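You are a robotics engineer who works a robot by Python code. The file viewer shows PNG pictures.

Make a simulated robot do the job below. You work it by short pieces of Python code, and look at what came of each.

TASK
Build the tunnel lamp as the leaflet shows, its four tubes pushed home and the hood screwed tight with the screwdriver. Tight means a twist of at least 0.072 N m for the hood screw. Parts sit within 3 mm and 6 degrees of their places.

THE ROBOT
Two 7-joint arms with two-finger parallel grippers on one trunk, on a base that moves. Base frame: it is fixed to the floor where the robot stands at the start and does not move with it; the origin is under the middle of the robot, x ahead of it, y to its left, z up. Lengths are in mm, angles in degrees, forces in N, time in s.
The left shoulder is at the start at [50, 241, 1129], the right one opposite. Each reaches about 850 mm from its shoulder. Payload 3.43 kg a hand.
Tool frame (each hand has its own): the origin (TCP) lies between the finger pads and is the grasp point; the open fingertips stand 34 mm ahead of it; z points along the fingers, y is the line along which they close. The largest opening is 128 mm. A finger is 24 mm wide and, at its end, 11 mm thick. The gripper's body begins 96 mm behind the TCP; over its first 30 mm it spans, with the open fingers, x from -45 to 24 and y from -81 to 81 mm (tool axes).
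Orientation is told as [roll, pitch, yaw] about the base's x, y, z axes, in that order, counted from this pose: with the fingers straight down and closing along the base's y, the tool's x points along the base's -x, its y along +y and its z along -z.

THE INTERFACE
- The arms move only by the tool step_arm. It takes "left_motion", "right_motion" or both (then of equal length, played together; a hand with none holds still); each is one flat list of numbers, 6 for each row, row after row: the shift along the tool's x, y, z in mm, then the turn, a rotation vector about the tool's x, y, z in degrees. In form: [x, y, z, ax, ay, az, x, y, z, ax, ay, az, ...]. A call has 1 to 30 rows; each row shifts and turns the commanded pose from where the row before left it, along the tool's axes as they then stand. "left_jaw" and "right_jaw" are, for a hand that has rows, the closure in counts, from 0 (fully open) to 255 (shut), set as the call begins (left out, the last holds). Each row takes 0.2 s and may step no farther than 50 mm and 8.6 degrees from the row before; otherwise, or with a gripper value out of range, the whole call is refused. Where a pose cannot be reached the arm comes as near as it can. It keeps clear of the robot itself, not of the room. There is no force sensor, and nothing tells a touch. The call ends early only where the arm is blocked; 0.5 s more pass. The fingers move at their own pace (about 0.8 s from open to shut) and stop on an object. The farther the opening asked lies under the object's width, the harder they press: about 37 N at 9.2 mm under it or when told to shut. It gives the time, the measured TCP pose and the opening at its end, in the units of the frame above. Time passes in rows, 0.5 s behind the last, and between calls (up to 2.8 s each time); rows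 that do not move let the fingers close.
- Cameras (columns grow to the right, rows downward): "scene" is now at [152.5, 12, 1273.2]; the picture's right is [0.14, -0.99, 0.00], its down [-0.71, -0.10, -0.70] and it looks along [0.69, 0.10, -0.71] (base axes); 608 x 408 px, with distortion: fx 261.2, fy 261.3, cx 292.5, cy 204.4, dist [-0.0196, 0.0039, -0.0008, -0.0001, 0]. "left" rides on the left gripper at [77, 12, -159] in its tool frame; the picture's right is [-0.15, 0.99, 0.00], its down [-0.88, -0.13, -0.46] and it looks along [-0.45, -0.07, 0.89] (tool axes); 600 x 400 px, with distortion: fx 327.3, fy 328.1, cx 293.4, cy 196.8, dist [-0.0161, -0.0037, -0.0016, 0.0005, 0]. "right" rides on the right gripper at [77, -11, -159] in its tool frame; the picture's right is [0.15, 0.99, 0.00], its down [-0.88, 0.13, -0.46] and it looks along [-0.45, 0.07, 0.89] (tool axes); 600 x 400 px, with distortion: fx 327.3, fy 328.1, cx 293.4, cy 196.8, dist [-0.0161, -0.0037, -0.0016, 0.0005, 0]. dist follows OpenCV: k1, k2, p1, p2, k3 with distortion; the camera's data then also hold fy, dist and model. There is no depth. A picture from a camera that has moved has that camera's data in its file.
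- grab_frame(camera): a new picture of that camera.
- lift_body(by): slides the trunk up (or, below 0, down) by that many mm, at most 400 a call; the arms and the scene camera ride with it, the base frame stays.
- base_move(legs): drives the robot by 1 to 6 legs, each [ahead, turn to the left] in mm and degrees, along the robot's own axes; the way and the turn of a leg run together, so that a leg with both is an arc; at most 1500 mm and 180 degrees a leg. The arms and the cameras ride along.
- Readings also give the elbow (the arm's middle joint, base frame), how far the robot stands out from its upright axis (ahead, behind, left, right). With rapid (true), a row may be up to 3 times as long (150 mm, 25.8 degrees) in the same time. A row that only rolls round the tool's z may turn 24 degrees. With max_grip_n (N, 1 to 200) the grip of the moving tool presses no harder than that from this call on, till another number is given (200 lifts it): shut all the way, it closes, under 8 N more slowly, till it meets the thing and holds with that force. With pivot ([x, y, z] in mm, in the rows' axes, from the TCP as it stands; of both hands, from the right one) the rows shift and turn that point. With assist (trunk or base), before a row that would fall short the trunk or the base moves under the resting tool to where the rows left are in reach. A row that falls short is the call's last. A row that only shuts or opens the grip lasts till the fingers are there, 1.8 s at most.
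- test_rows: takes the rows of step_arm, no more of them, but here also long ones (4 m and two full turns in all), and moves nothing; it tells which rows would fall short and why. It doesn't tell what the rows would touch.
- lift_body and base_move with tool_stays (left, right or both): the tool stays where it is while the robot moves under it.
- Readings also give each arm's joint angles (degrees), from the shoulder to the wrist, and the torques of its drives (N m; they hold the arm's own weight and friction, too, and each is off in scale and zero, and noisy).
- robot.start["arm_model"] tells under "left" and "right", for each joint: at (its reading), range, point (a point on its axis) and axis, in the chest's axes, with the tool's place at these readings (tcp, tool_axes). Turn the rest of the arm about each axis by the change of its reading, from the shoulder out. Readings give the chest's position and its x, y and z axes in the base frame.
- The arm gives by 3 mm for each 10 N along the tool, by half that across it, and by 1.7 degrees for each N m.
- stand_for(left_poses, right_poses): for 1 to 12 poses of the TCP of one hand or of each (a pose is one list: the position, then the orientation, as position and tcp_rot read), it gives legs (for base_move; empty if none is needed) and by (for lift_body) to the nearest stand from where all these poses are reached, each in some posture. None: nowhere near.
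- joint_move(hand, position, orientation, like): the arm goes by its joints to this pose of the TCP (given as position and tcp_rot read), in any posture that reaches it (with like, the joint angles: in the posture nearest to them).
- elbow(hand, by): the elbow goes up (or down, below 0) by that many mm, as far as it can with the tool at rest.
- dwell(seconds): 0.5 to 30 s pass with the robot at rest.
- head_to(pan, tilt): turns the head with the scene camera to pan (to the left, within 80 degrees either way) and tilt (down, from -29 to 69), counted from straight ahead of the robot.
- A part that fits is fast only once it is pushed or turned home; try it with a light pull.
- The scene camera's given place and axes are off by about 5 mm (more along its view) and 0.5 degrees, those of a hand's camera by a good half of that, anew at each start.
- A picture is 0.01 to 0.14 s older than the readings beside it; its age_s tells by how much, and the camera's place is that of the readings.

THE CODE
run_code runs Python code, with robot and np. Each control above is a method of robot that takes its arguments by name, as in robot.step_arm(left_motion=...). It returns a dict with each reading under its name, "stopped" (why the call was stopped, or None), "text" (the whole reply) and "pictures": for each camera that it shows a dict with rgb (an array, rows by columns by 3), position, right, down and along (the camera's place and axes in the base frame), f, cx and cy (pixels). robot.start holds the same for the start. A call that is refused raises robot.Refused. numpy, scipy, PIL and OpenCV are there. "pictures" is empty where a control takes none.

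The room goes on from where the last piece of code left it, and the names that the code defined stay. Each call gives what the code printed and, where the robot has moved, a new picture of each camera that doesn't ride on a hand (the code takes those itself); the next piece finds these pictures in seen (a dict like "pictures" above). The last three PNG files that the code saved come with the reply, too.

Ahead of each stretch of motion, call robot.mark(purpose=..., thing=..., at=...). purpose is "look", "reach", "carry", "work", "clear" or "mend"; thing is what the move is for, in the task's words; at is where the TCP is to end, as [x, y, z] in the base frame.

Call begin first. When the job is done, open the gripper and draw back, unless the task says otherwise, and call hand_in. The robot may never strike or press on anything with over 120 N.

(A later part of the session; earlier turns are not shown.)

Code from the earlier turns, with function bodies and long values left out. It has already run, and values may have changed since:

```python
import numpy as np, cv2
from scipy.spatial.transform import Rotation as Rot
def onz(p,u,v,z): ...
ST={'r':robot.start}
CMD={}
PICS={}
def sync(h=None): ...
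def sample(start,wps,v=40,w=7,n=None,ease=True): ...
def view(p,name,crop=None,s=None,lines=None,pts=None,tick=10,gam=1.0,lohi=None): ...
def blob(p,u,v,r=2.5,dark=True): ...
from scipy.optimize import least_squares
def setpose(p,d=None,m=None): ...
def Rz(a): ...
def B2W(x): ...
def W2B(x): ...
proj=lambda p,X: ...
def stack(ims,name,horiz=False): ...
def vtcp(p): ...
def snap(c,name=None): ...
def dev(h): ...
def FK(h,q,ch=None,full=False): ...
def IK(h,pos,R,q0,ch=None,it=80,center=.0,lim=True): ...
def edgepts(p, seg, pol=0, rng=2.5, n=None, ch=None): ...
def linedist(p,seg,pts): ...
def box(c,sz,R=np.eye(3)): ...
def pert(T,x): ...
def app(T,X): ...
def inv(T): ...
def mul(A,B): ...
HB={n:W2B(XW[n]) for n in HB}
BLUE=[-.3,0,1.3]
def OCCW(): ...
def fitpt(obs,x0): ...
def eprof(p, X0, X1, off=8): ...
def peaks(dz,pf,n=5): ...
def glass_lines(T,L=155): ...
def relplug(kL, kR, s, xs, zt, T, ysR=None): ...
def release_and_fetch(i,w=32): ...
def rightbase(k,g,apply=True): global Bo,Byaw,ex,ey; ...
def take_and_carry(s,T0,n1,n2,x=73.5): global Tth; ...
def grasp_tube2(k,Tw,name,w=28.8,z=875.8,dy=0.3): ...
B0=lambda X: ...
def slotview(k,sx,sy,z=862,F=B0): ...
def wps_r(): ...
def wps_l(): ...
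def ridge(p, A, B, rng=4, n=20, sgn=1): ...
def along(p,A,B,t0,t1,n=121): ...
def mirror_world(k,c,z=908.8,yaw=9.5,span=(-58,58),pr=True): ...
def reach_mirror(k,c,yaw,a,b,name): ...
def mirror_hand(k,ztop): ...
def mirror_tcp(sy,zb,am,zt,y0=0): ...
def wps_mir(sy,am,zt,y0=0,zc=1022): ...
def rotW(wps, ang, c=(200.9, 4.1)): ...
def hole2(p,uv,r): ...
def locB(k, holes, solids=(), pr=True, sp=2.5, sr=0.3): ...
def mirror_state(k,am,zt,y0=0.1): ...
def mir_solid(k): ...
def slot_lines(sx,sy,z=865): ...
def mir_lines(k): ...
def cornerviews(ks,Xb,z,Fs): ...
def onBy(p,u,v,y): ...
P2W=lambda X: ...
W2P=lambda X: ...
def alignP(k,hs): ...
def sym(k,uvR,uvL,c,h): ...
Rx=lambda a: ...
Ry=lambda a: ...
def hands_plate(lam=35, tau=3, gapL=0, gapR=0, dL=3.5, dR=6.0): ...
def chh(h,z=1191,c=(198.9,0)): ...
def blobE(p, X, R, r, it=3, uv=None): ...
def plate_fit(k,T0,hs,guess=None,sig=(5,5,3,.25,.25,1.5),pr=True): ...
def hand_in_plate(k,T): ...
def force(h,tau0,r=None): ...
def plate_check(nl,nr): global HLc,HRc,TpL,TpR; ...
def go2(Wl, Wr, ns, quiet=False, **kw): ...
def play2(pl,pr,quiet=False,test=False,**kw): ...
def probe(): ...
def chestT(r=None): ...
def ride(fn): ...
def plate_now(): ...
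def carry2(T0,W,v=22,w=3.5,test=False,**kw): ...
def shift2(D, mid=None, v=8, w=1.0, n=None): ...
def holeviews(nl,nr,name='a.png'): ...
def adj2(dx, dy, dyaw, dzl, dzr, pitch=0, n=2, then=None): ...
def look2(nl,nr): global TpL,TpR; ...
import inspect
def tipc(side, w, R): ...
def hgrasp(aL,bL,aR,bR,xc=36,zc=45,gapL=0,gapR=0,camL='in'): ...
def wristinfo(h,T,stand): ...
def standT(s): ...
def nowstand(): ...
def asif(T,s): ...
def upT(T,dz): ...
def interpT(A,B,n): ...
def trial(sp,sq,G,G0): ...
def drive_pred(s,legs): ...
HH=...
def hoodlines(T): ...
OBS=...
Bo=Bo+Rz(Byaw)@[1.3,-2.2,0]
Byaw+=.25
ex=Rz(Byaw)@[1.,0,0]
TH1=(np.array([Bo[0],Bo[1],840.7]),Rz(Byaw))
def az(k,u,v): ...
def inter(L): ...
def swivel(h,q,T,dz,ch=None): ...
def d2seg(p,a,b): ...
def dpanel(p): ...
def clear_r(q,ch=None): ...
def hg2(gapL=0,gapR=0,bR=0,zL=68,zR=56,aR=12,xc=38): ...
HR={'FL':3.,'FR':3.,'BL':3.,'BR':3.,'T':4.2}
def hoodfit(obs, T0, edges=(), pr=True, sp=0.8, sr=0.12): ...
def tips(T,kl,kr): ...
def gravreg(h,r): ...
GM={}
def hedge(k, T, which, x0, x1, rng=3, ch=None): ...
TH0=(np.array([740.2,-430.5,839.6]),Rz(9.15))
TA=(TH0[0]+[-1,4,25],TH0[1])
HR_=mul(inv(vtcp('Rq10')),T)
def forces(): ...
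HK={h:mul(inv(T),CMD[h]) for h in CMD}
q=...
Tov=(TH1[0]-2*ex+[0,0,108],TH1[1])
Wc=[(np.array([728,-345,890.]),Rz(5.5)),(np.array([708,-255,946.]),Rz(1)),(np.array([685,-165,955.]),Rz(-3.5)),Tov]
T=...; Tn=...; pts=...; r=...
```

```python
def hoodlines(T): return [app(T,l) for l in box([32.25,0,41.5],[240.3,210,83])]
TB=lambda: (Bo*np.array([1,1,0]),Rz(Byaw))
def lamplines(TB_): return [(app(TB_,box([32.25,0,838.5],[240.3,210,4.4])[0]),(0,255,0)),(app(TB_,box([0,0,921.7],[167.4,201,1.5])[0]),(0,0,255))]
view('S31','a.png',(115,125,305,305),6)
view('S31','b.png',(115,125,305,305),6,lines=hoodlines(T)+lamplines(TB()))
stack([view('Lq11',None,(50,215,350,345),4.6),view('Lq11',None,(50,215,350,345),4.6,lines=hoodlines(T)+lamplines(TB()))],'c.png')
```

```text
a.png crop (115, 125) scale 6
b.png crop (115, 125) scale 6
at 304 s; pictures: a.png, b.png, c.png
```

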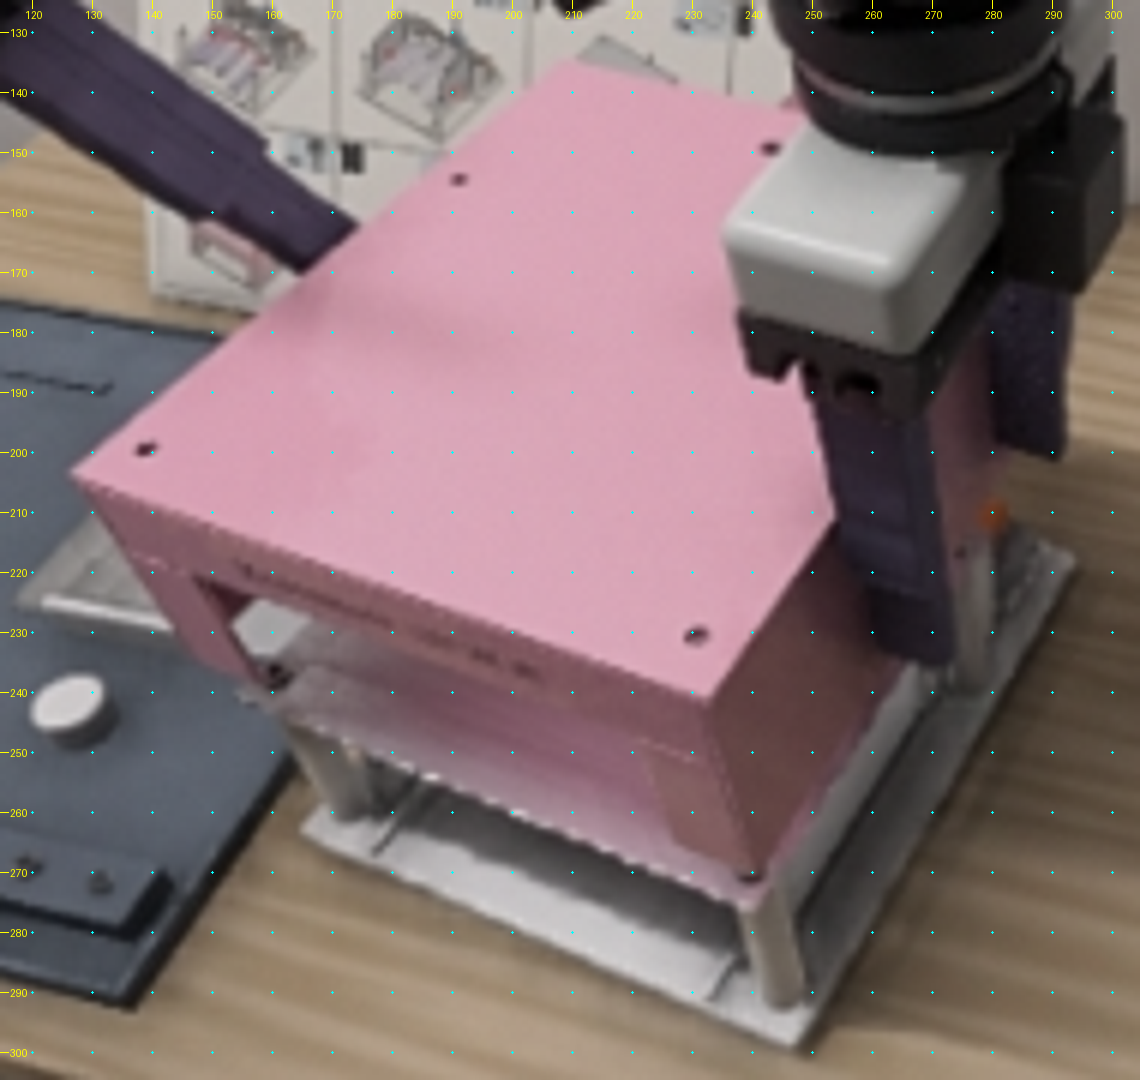

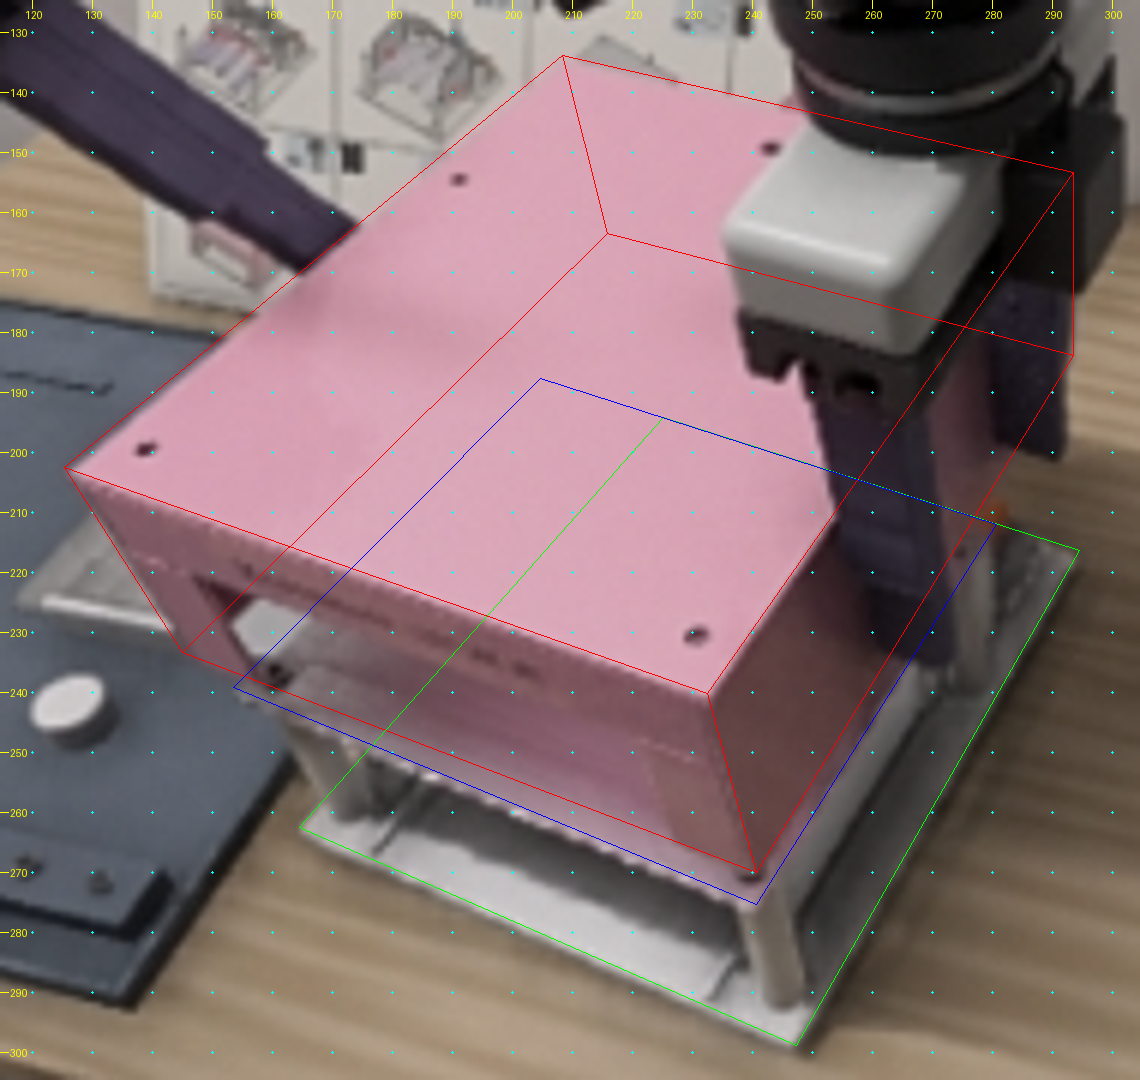

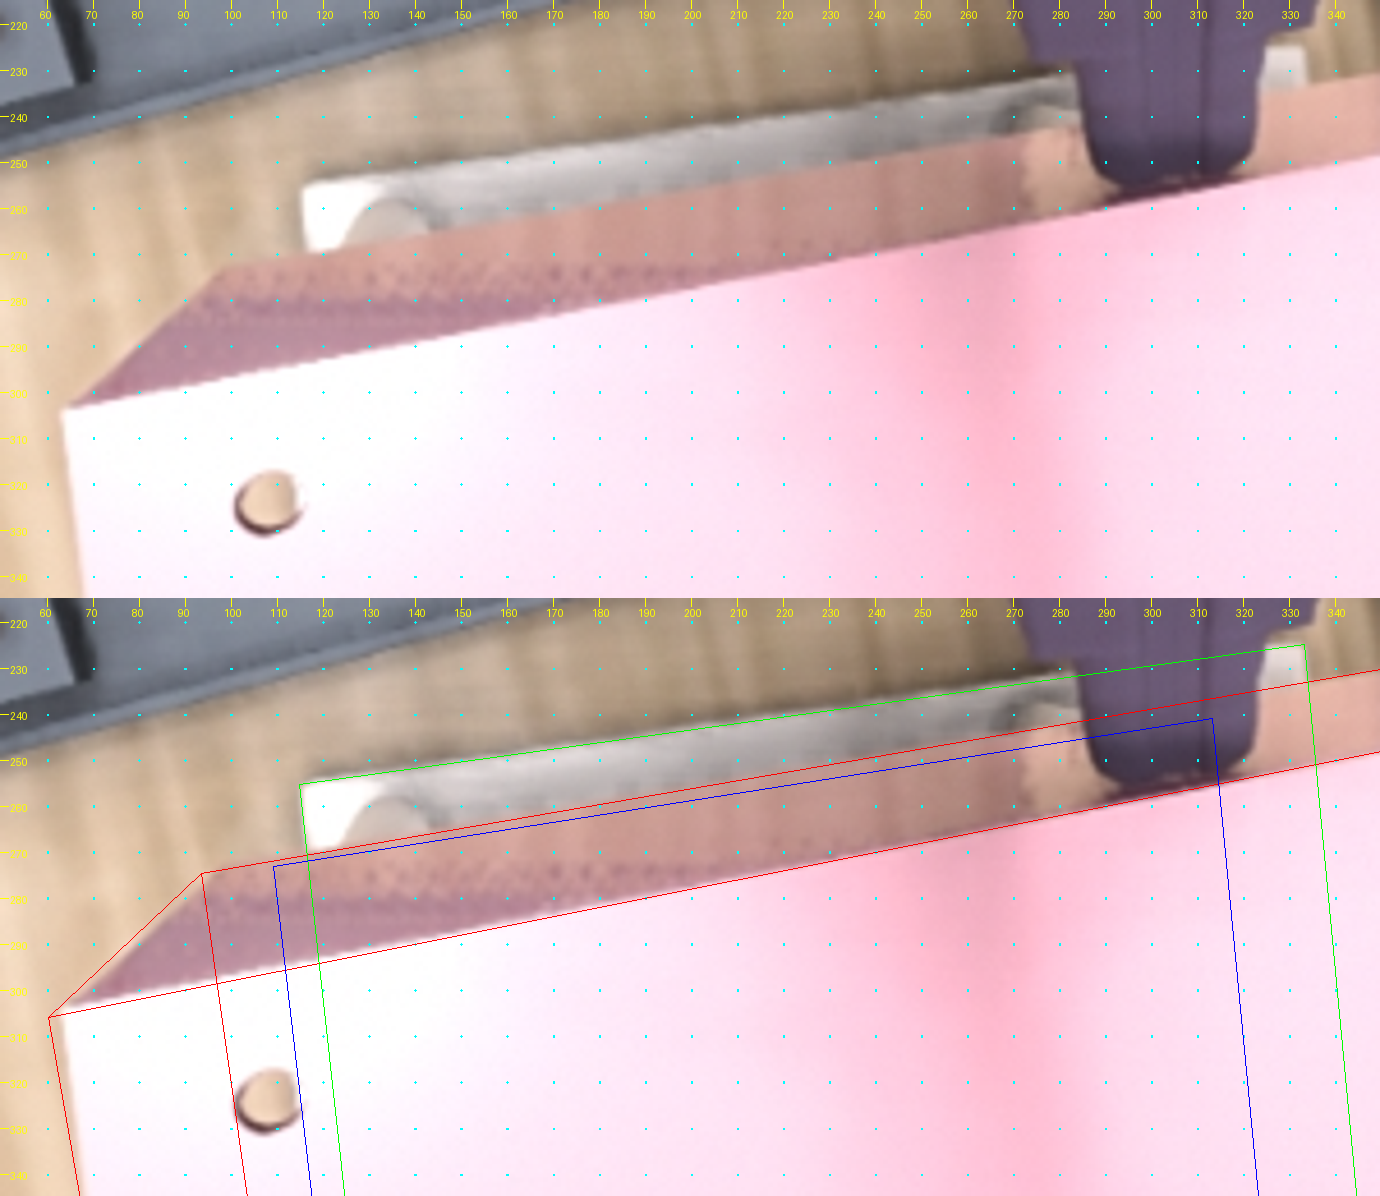

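```python
PINK=[1,-1.2,.2]
def jointfit(kl,kr,ks,T0,sholes=('FL','FR','BL'),useS=True,pr=True,baseL=((-80,40),),ends=True,baseS=True,ledges=True):
    TB0=TB(); cams=[kl,kr,ks,'S24']
    for k in cams: setpose(PICS[k])
    U={kl:{n:blobE(PICS[kl],app(T0,HH[n]),T0[1],HR[n]) for n in ('BL','T')},kr:{n:blobE(PICS[kr],app(T0,HH[n]),T0[1],HR[n]) for n in ('FR','BR')},ks:{}}
    for n in sholes:
        uv=proj(PICS[ks],app(T0,HH[n]))[0]; b=blob(PICS[ks],*uv,r=3); U[ks][n]=np.array(blob(PICS[ks],*b,r=2.3))
    US={}
    for n in ('pFR','pBL','pBR'):
        uv=proj(PICS['S24'],B2W(HB[n]))[0]; b=blob(PICS['S24'],*uv,r=2); US[n]=np.array(blob(PICS['S24'],*b,r=1.6))
    HE_=[(kl,[[-80,105,83],[10,105,83]],0),(kl,[[70,105,83],[145,105,83]],0),(kl,[[152.4,100,83],[152.4,5,83]],0,PINK),(kl,[[-87.9,102,83],[-87.9,70,83]],0),
         (kr,[[-70,-105,83],[-30,-105,83]],0,PINK),(kr,[[5,-105,83],[65,-105,83]],0,PINK),(kr,[[105,-105,83],[148,-105,83]],0,PINK),(kr,[[152.4,-100,83],[152.4,-50,83]],0,PINK)]
    if ledges: HE_+=[(kl,[[-70,105,0],[10,105,0]],0,PINK)]
    if useS: HE_+=[(ks,[[-87.9,95,83],[-87.9,-95,83]],0),(ks,[[-80,105,83],[-10,105,83]],0,PINK),(ks,[[70,105,83],[145,105,83]],0,PINK),(ks,[[152.4,100,83],[152.4,30,83]],0,PINK)]
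    z=840.7; BE=[(kl,[[a,104.8,z],[b,104.8,z]],0,BLUE) for a,b in baseL]
    if ends: BE+=[(kl,[[-87.6,103,z],[-87.6,96,z]],0,BLUE),(kl,[[152.3,103,z],[152.3,96,z]],0,BLUE)]
    SE=[[[-87.6,98,z],[-87.6,-98,z]],[[-80,-104.8,z],[140,-104.8,z]]] if baseS else []
    def setall(x):
        setpose(PICS[kl],x[9:15]); setpose(PICS[kr],x[15:21]); setpose(PICS['S24'],x[21:27]); setpose(PICS[ks],x[21:27]+x[27:33])
        return pert(T0,x[:6]),(TB0[0]+[x[6],x[7],0],Rz(Byaw+x[8]))
    def f(x,E=None):
        T,Tb=setall(x); r=[(proj(PICS[k],app(T,HH[n]))[0]-uv)/.25 for k in U for n,uv in U[k].items()]+[(proj(PICS['S24'],app(Tb,HB[n]))[0]-uv)/.25 for n,uv in US.items()]
        r+=[x[:6]/20,x[6:9]/[3,3,.7],x[9:21]/np.tile([1]*3+[.15]*3,2),x[21:27]/([3]*3+[.3]*3),x[27:33]/([.7]*3+[.06]*3)]
        if E:
            w=lambda P_:min(1,np.sqrt(4/len(P_)))/.3
            r+=[linedist(e[0],app(T,e[1]),P_)*w(P_) for e,P_ in zip(HE_,E[0])]+[linedist(e[0],app(Tb,e[1]),P_)*w(P_)*1.3 for e,P_ in zip(BE,E[1])]
            for s,P0,P1 in zip(SE,E[2],E[3]): r.append([(np.median(linedist(ks,app(Tb,s),P1))-np.median(linedist('S24',app(Tb,s),P0)))/.06])
        return np.concatenate(r)
    x=least_squares(f,np.zeros(33),loss='soft_l1').x
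    for rg in (3,1.5):
        T,Tb=setall(x); ep=lambda e,T:edgepts(e[0],app(T,e[1]),e[2],rg,ch=e[3] if len(e)>3 else None)
        E=[[ep(e,T) for e in HE_],[ep(e,Tb) for e in BE],[edgepts('S24',app(Tb,s),0,2) for s in SE],[edgepts(ks,app(Tb,s),0,2) for s in SE]]
        s=least_squares(lambda x:f(x,E),x,loss='soft_l1'); x=s.x
    T,Tb=setall(x); D=mul(inv(Tb),T); cov=np.linalg.inv(s.jac.T@s.jac)
    sm=np.random.default_rng(0).multivariate_normal(x,cov,60); Ds=[]
    for y in sm:
        d=mul(inv((TB0[0]+[y[6],y[7],0],Rz(Byaw+y[8]))),pert(T0,y[:6])); Ds.append(np.r_[d[0],Rot.from_matrix(d[1]).as_euler('xyz',degrees=True)])
    if pr:
        print('hood in B',D[0].round(2),Rot.from_matrix(D[1]).as_euler('xyz',degrees=True).round(2),'sd',np.std(Ds,0).round(2)); print(' lamp shift',x[6:9].round(2),'cams',x[9:].round(1).tolist())
        print(' holes',[np.round(proj(PICS[k],app(T,HH[n]))[0]-uv,1).tolist() for k in U for n,uv in U[k].items()],[np.round(proj(PICS['S24'],app(Tb,HB[n]))[0]-uv,1).tolist() for n,uv in US.items()])
        print(' edges',[round(float(np.median(linedist(e[0],app(T,e[1]),P_))),1) for e,P_ in zip(HE_,E[0])],[round(float(np.median(linedist(e[0],app(Tb,e[1]),P_))),1) for e,P_ in zip(BE,E[1])])
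    return T,Tb,D
T,Tb,D=jointfit('Lq11','Rq11','S31',mul(vtcp('Rq11'),HR_)); tips(T,'Lq11','Rq11')
view('S24','a.png',(145,175,305,305),7,lines=lamplines(Tb),pts=[app(Tb,x) for x in HB.values()]+[app(Tb,[128.3,0,936])])
view('S31','b.png',(115,125,305,305),6,lines=hoodlines(T)+lamplines(Tb))
```

```text
hood in B [  1.69   0.75 946.75] [-0.42 -0.46  0.82] sd [0.39 0.28 0.45 0.13 0.12 0.14]
 lamp shift [-0.75  0.39  0.17] cams [-0.1, -0.1, 0.1, -0.1, 0.2, 0.1, 0.2, 0.1, 0.2, 0.0, -0.1, -0.2, 0.3, -0.2, 0.7, -0.1, -0.1, 0.0, -0.2, 0.2, 0.3, 0.0, -0.0, -0.0]
 holes [[-0.1, 0.0], [0.9, -0.1], [0.0, -0.2], [0.0, -0.2], [-0.1, -0.2], [0.0, 0.3], [-0.0, -0.1]] [[0.1, -0.0], [4.5, 3.9], [-0.5, -1.9]]
 edges [0.0, 0.1, 0.0, -0.0, 0.1, 0.1, -0.0, -0.0, -0.1, -0.0, 0.0, -0.0, 0.0] [-0.0, -0.1, 0.0]
 left tip [ 32.9 106.4  72.5]  right tips [[-8.0, -105.4, 17.3], [83.8, -105.3, 24.1]] right beta 0.9
a.png crop (145, 175) scale 7
b.png crop (115, 125) scale 6
at 304 s; pictures: a.png, b.png
```

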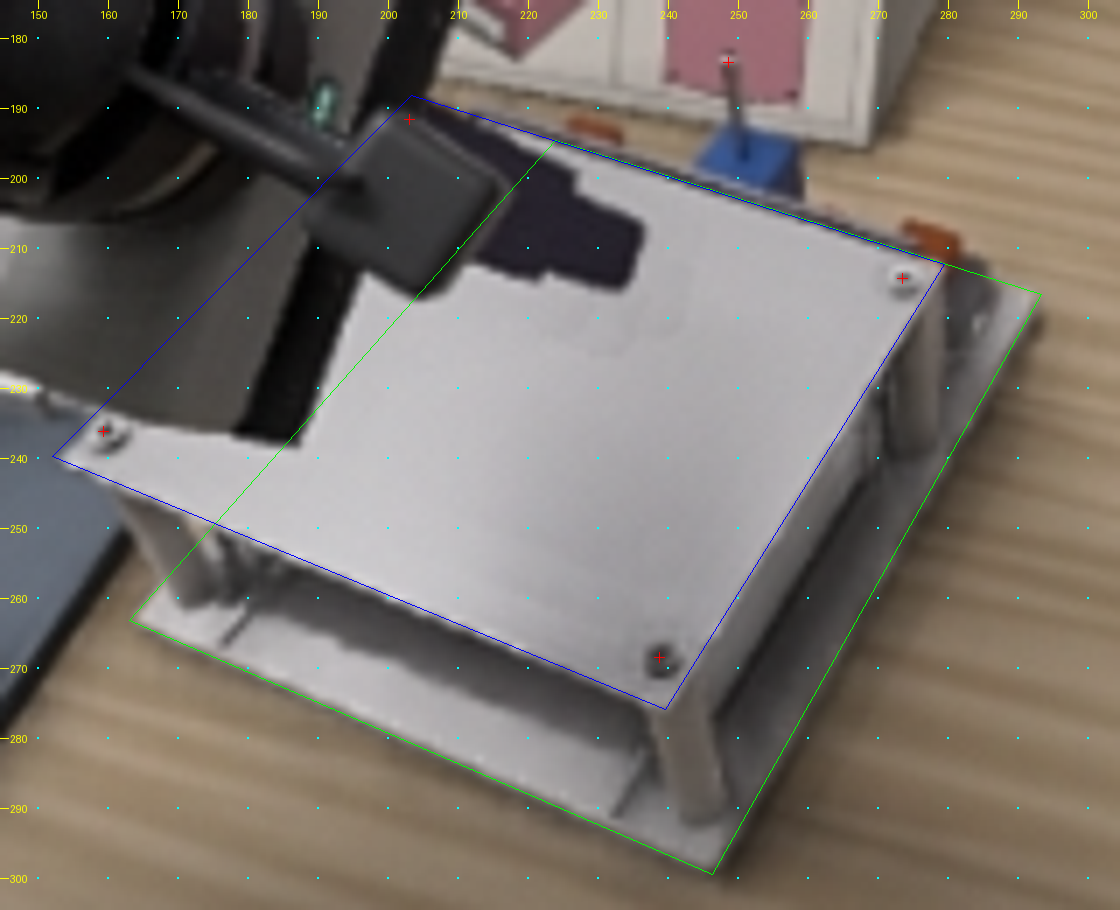

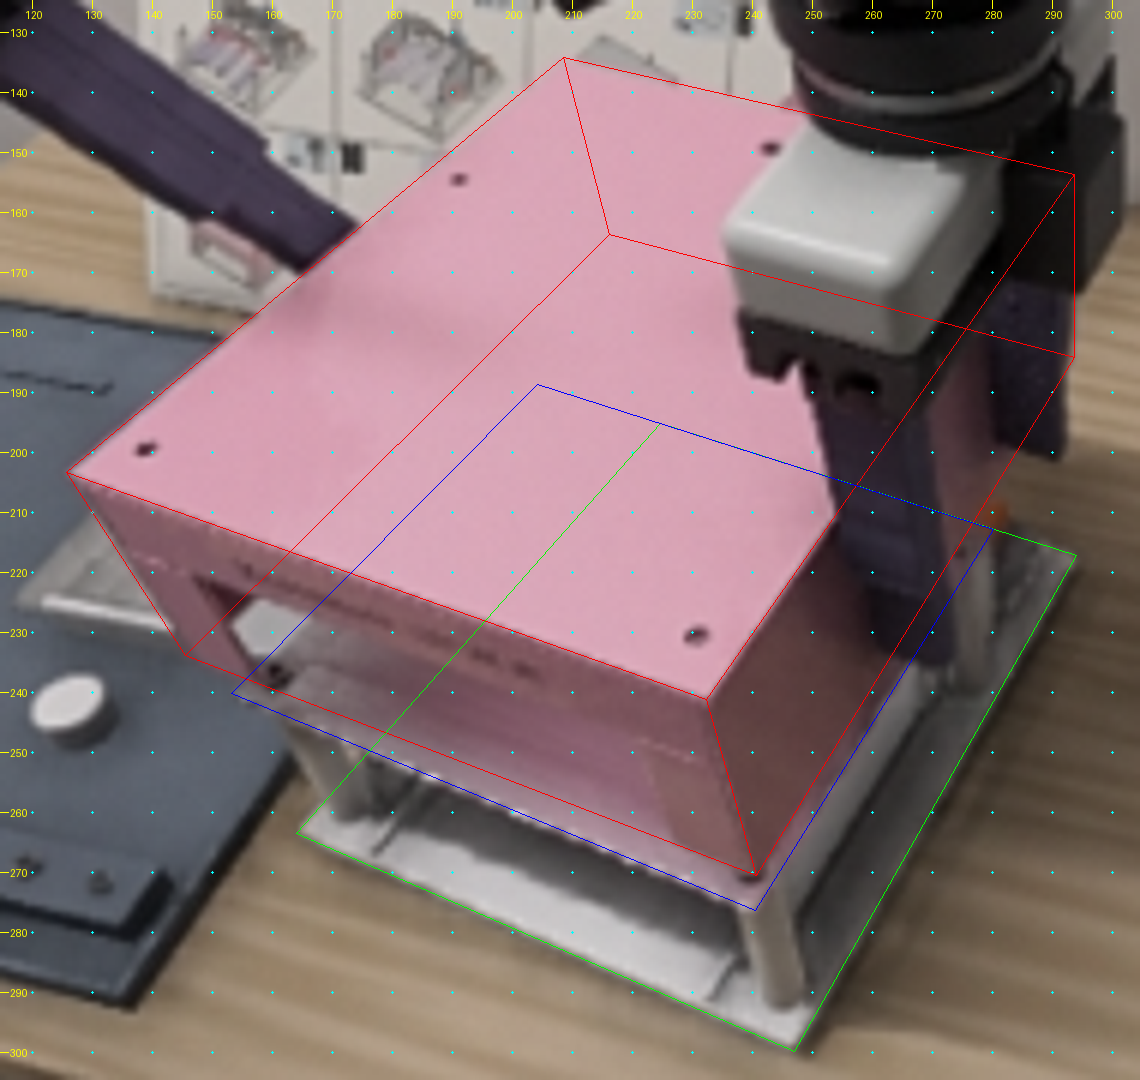

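```python
def spig(k,n,Tb,it=3):
    # centre of a spigot's top ring (outer edge), via its dark hole then ring edge
    p=PICS[k]; X=app(Tb,HB[n]); return blobE(p,X,np.eye(3),2.75)
Tb0=TB()
for k,ns in (('Lq1',('pFL','pBL')),('Rq1',('pFR','pBR')),('Lq2',('pFR','pBR'))):
    p=PICS[k]; setpose(p); U={n:np.array(OBS[k][n]) for n in ns}
    if k=='Lq2': U={'pFR':np.array([120.4,374.6]),'pBR':np.array([345.5,347.9])}
    if k=='Lq1': U={'pFL':np.array([143.8,318.0]),'pBL':np.array([348.2,311.7])}
    s=least_squares(lambda x:np.concatenate([(proj(setpose(p,x),app(Tb0,HB[n]))[0]-uv)/.2 for n,uv in U.items()]+[x/([2]*3+[.15]*3)]),np.zeros(6)); setpose(p,s.x)
    out=[]
    segs={'Lq1':[([[-70,100.5],[-20,100.5]],1),([[20,100.5],[70,100.5]],1),([[-83.7,95],[-83.7,65]],0),([[83.7,98],[83.7,90]],0)],'Rq1':[([[-70,-100.5],[-20,-100.5]],1),([[20,-100.5],[70,-100.5]],1),([[-83.7,-95],[-83.7,-60]],0),([[83.7,-98],[83.7,-60]],0)],'Lq2':[([[-70,-100.5],[-20,-100.5]],1),([[20,-100.5],[70,-100.5]],1),([[-83.7,-85],[-83.7,-30]],0)]}[k]
    for sg,i in segs:
        sg=np.c_[sg,[922.2,922.2]]; E=edgepts(p,app(Tb0,sg),0,3); P_=np.array([W2B(onz(p,u,v,922.2)) for u,v in E]); out.append(round(float(np.median(P_[:,i])),2))
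    print(k,s.x.round(1),out)
setpose(PICS['S25']); view('S25','a.png',(145,175,305,305),7,lines=lamplines(Tb),pts=[app(Tb,x) for x in HB.values()]+[app(Tb,[128.3,0,936])])
```

```text
Lq1 [ 1.4  0.1  0.4  0.  -0.  -0. ] [99.23, 99.43, -84.37, 82.06]
Rq1 [ 1.4 -0.3 -1.8 -0.  -0.1 -0.3] [-99.89, -100.15, -83.37, 82.92]
Lq2 [-0.6  0.4  0.1  0.   0.  -0.1] [-99.96, -100.94, -84.48]
a.png crop (145, 175) scale 7
at 304 s; pictures: a.png
```

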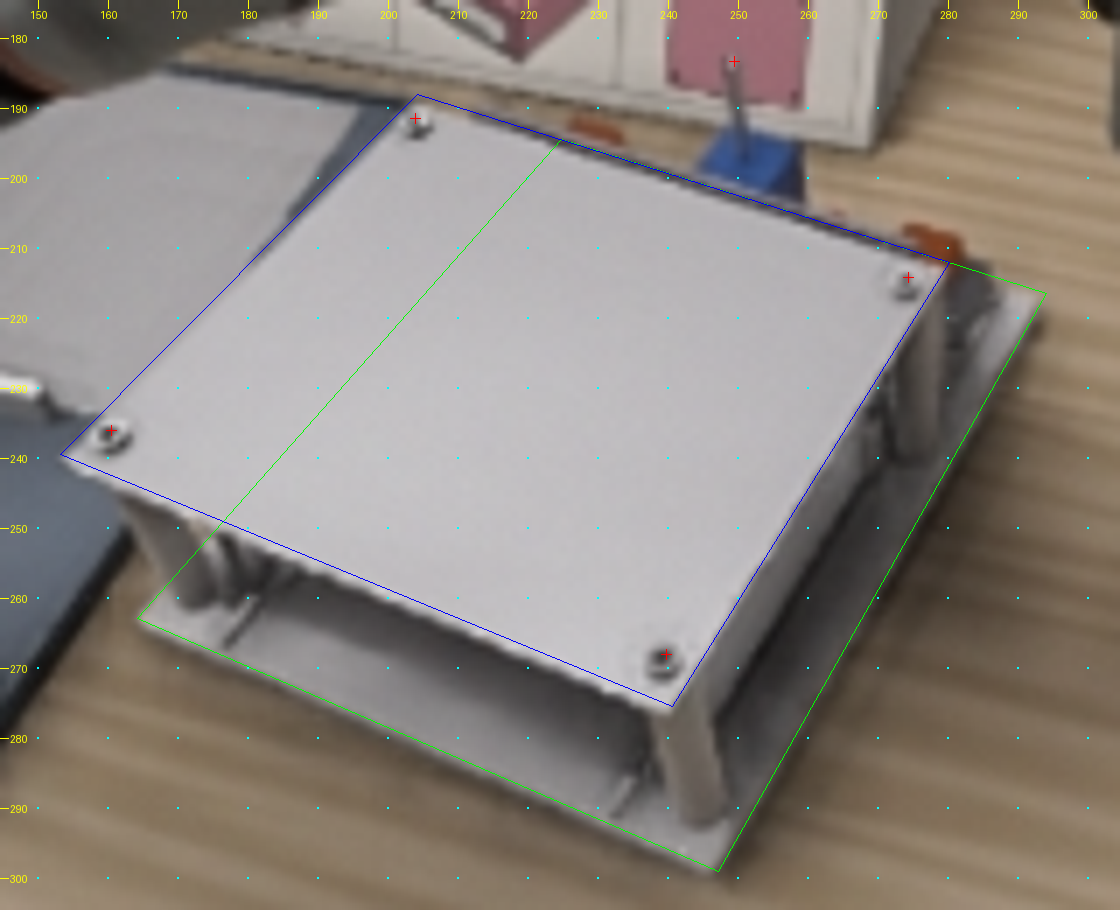

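```python
src=inspect.getsource(jointfit).replace("'S24'","'S25'")
src=src.replace("for n in ('pFR','pBL','pBR'):","for n in ():")
src=src.replace("            for s,P0,P1 in zip(SE","            r+=[linedist('S25',app(Tb,s),P_)*w(P_) for s,P_ in zip(PLE,E[4])]\n            for s,P0,P1 in zip(SE")
src=src.replace("[edgepts(ks,app(Tb,s),0,2) for s in SE]]","[edgepts(ks,app(Tb,s),0,2) for s in SE],[edgepts('S25',app(Tb,s),0,2) for s in PLE]]")
src=src.replace("    return T,Tb,D","        print(' plate',[round(float(np.median(linedist('S25',app(Tb,s),P_))),1) for s,P_ in zip(PLE,E[4])],'base',[round(float(np.median(linedist(ks,app(Tb,s),P_))),1) for s,P_ in zip(SE,E[3])])\n    return T,Tb,D")
PLE=[[[-84,65,921],[-84,-80,921]],[[-60,-100.2,921.6],[60,-100.2,921.6]],[[10,99.3,922.3],[70,99.3,922.3]],[[82.5,60,922.3],[82.5,-80,922.3]]]
exec(src); JSRC=src
T,Tb,D=jointfit('Lq11','Rq11','S31',mul(vtcp('Rq11'),HR_))
T2,Tb2,D2=jointfit('Lq11','Rq11','S31',mul(vtcp('Rq11'),HR_),baseS=False)
```

```text
hood in B [  1.46   0.73 946.87] [-0.41 -0.43  0.7 ] sd [0.45 0.26 0.38 0.13 0.12 0.16]
 lamp shift [-0.58  0.41  0.28] cams [-0.2, -0.0, 0.2, -0.1, 0.2, 0.1, 0.2, 0.1, 0.3, 0.0, -0.1, -0.2, 0.4, -0.7, 0.5, 0.0, -0.1, -0.0, -0.3, 0.4, 0.1, 0.0, 0.0, 0.0]
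 holes [[-0.1, 0.0], [0.9, -0.1], [0.0, -0.2], [-0.0, -0.2], [-0.1, -0.1], [0.0, 0.2], [-0.1, -0.1]] []
 edges [0.0, 0.0, 0.0, -0.0, 0.0, 0.0, -0.0, -0.0, -0.1, 0.0, 0.0, -0.0, 0.0] [-0.0, -0.0, 0.0]
 plate [0.1, 0.0, -0.1, 0.0] base [-0.1, 0.3]
hood in B [  1.43   0.69 946.82] [-0.4  -0.43  0.68] sd [0.48 0.3  0.5  0.14 0.13 0.17]
 lamp shift [-0.54  0.47  0.3 ] cams [-0.2, -0.1, 0.2, -0.0, 0.1, 0.1, 0.2, 0.1, 0.3, 0.0, -0.1, -0.2, 0.5, -0.6, 0.6, 0.0, -0.1, -0.0, -0.4, 0.3, 0.2, 0.0, 0.0, 0.0]
 holes [[-0.1, 0.0], [0.9, -0.1], [0.0, -0.2], [-0.0, -0.2], [-0.1, -0.1], [0.0, 0.2], [-0.1, -0.1]] []
 edges [0.0, 0.0, 0.0, -0.0, 0.0, 0.0, -0.0, -0.0, -0.1, 0.0, 0.0, 0.0, 0.0] [-0.0, -0.1, 0.0]
 plate [0.1, 0.0, -0.1, -0.0] base []
at 304 s; pictures: none, as the robot has not moved
```

```python
Bo=Bo+[-.55,.43,0]; Byaw+=.29; ex=Rz(Byaw)@[1.,0,0]; ey=Rz(Byaw)@[0,1.,0]
def BT(x,y,z,rpy=(0,0,0)): return mul(TB(),(np.array([x,y,z],float),Rot.from_euler('xyz',rpy,degrees=True).as_matrix()))
def movehood(Tcur,Ts,ns,dl=(0,0,0),**kw):
    Wl=[];Wr=[]
    for Tt in Ts:
        Dw=mul(Tt,inv(Tcur)); a=mul(Dw,CMD['left']); Wl.append((a[0]+Rz(Byaw)@np.array(dl,float),a[1])); Wr.append(mul(Dw,CMD['right']))
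    r=go2(Wl,Wr,ns,quiet=True,**kw)
    if kw.get('test'): return r
    print('stopped',r['stopped'],'dev',[(dev(h)@Rz(Byaw)).round(1).tolist() for h in CMD],'F',(forces()@Rz(Byaw)).round(1).tolist(),'t',r['clock']); return r
def look3(i):
    snap('scene','Sh%d'%i); snap('left','Lhd%d'%i); snap('right','Rhd%d'%i); return 'Lhd%d'%i,'Rhd%d'%i,'Sh%d'%i
HR_=mul(inv(vtcp(setpose(PICS['Rq11']))),T)
r=movehood(T,[BT(-1.2,-.3,929,(0,.3,0))],[5],dl=(3,0,-4))
K=look3(1)
T,Tb,D=jointfit(*K,mul(vtcp(K[1]),HR_)); tips(T,K[0],K[1])
view(K[2],'a.png',(115,125,305,305),6)
stack([view(K[0],None,(50,215,350,345),4.6),view(K[0],None,(50,215,350,345),4.6,lines=hoodlines(T)+lamplines(Tb))],'c.png')
```

```text
stopped None dev [[-3.8, 12.7, 0.2], [3.0, -10.8, -5.7]] F [[-1.4, 21.7, 4.5], [0.3, -25.9, -3.0]] t 305.4
hood in B [ -0.57   0.47 927.5 ] [ 0.39  0.07 -0.28] sd [0.39 0.24 0.42 0.14 0.1  0.16]
 lamp shift [-0.39  0.19 -0.04] cams [0.6, -0.0, 0.0, -0.1, 0.1, 0.1, -0.6, 0.1, 0.3, 0.1, -0.0, -0.0, 0.1, 0.0, 1.0, -0.0, -0.0, -0.1, -0.1, 0.5, 0.1, 0.0, -0.0, 0.0]
 holes [[-0.0, 0.1], [0.3, -0.2], [0.0, -0.1], [0.1, -0.3], [-0.2, -0.1], [-0.0, 0.3], [-0.1, 0.1]] []
 edges [0.0, -0.0, -0.1, 0.0, 0.0, -0.0, 0.1, 0.0, -0.1, 0.0, -0.0, -0.1, 0.0] [-0.0, -0.0, -0.0]
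 plate [0.1, 0.0, -0.1, 0.0] base [-0.1, 0.3]
 left tip [ 35.3 106.5  70.5]  right tips [[-8.0, -105.5, 17.4], [83.8, -105.3, 24.1]] right beta 0.8
a.png crop (115, 125) scale 6
at 305 s; pictures: scene, a.png, c.png
```

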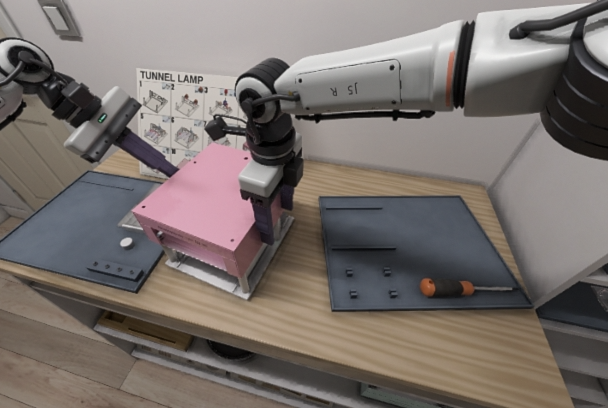

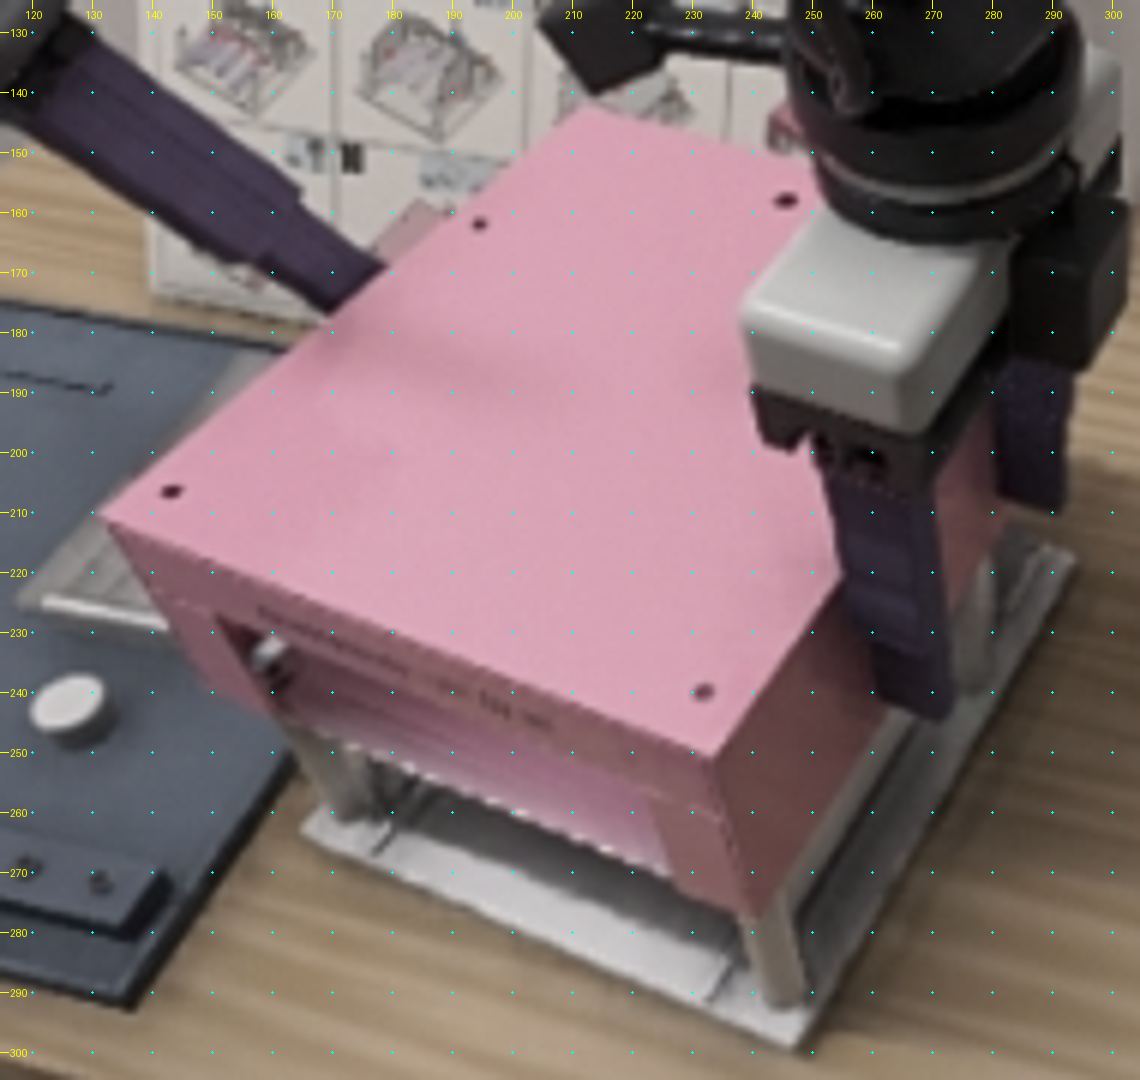

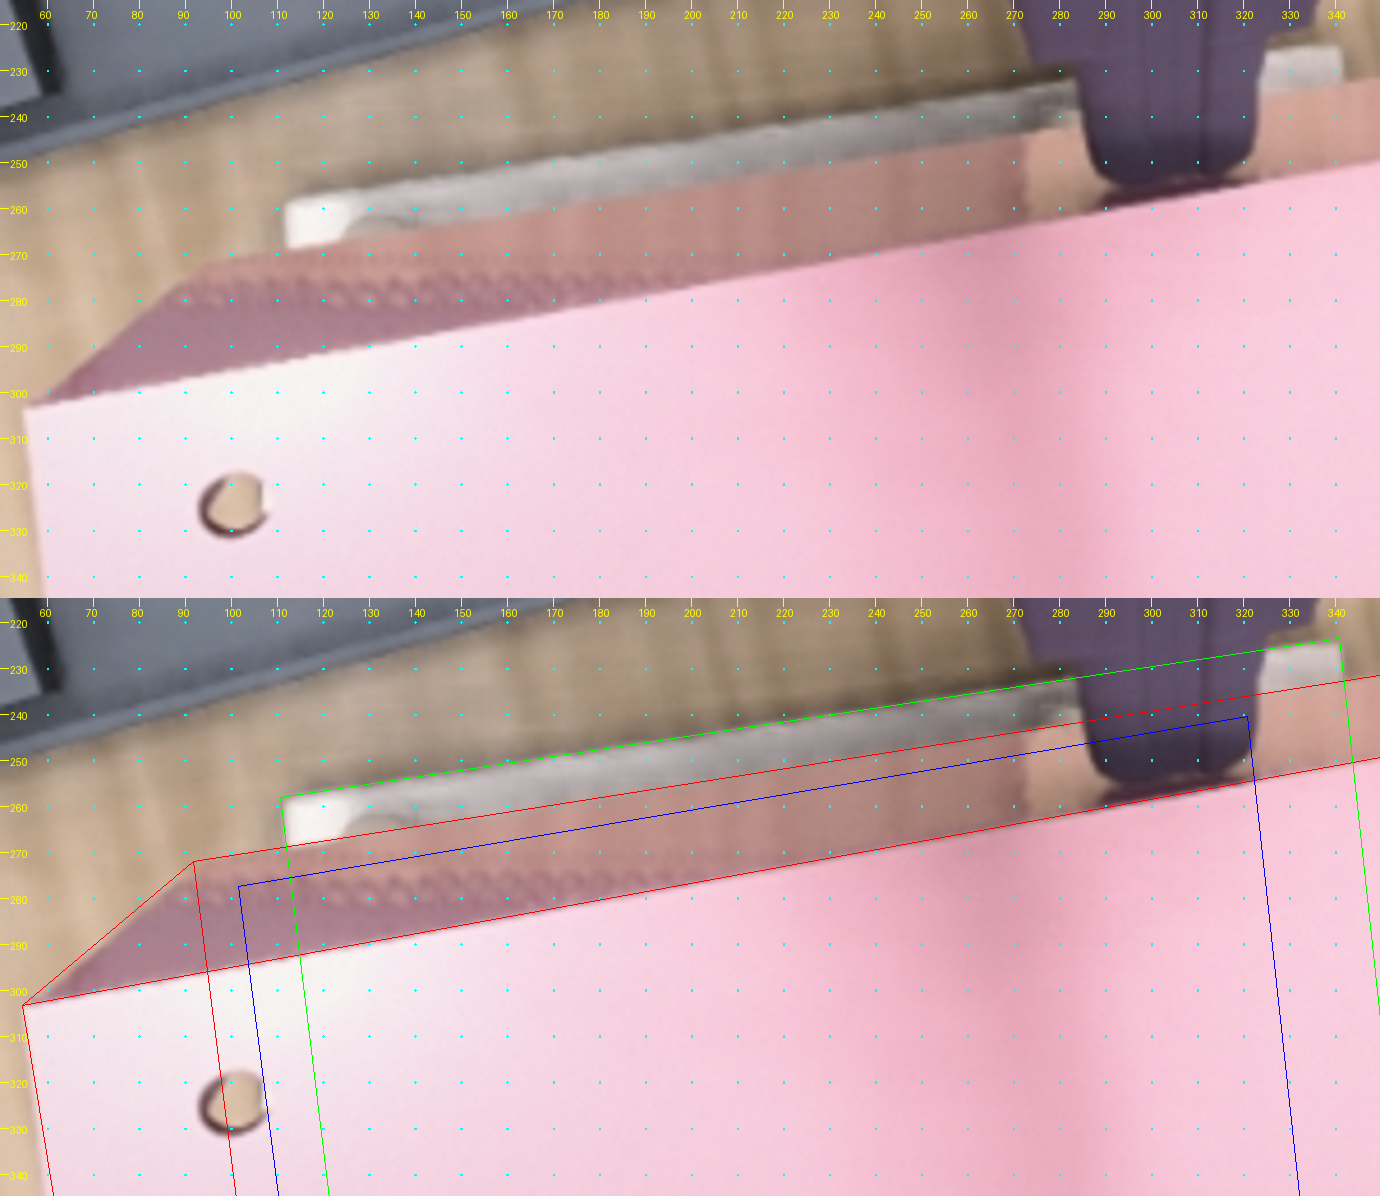

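```python
T=mul(TB(),D)
r=movehood(T,[BT(-1.2,-.1,923,(0.2,.1,0)),BT(-1.2,-.1,903,(0.2,.1,0))],[2,4])
K=look3(2)
T,Tb,D=jointfit(*K,mul(vtcp(K[1]),HR_)); tips(T,K[0],K[1])
view(K[2],'a.png',(115,125,305,305),6)
stack([view(K[0],None,(40,215,360,345),4.3),view(K[0],None,(40,215,360,345),4.3,lines=hoodlines(T)+lamplines(Tb))],'c.png')
```

```text
stopped None dev [[-3.1, 11.9, -1.1], [0.5, -12.7, -4.8]] F [[-1.5, 22.0, 4.6], [-0.3, -26.7, -2.7]] t 307.0
hood in B [ -2.26  -1.18 903.83] [ 0.09 -0.02 -0.2 ] sd [0.35 0.21 0.43 0.12 0.12 0.14]
 lamp shift [ 0.26 -0.39 -0.03] cams [-0.2, 0.1, 0.5, -0.0, 0.2, 0.1, 0.2, -0.0, 1.3, 0.0, -0.1, -0.1, 0.1, -0.7, 0.3, 0.0, -0.2, -0.1, -0.3, 0.3, 0.2, 0.0, -0.0, 0.0]
 holes [[-0.0, -0.0], [1.0, -0.1], [0.0, -0.1], [0.0, -0.4], [-0.1, 0.0], [0.0, 0.3], [-0.1, 0.0]] []
 edges [0.0, -0.0, -0.2, -0.0, -0.0, -0.0, 0.0, 0.0, 0.0, 0.0, -0.0, -0.1, 0.0] [-0.1, -0.0, 0.1]
 plate [0.1, 0.0, -0.1, -0.0] base [-0.1, 0.3]
 left tip [ 37.2 106.4  68.3]  right tips [[-8.0, -105.5, 17.4], [83.8, -105.3, 24.1]] right beta 0.8
a.png crop (115, 125) scale 6
at 307 s; pictures: scene, a.png, c.png
```

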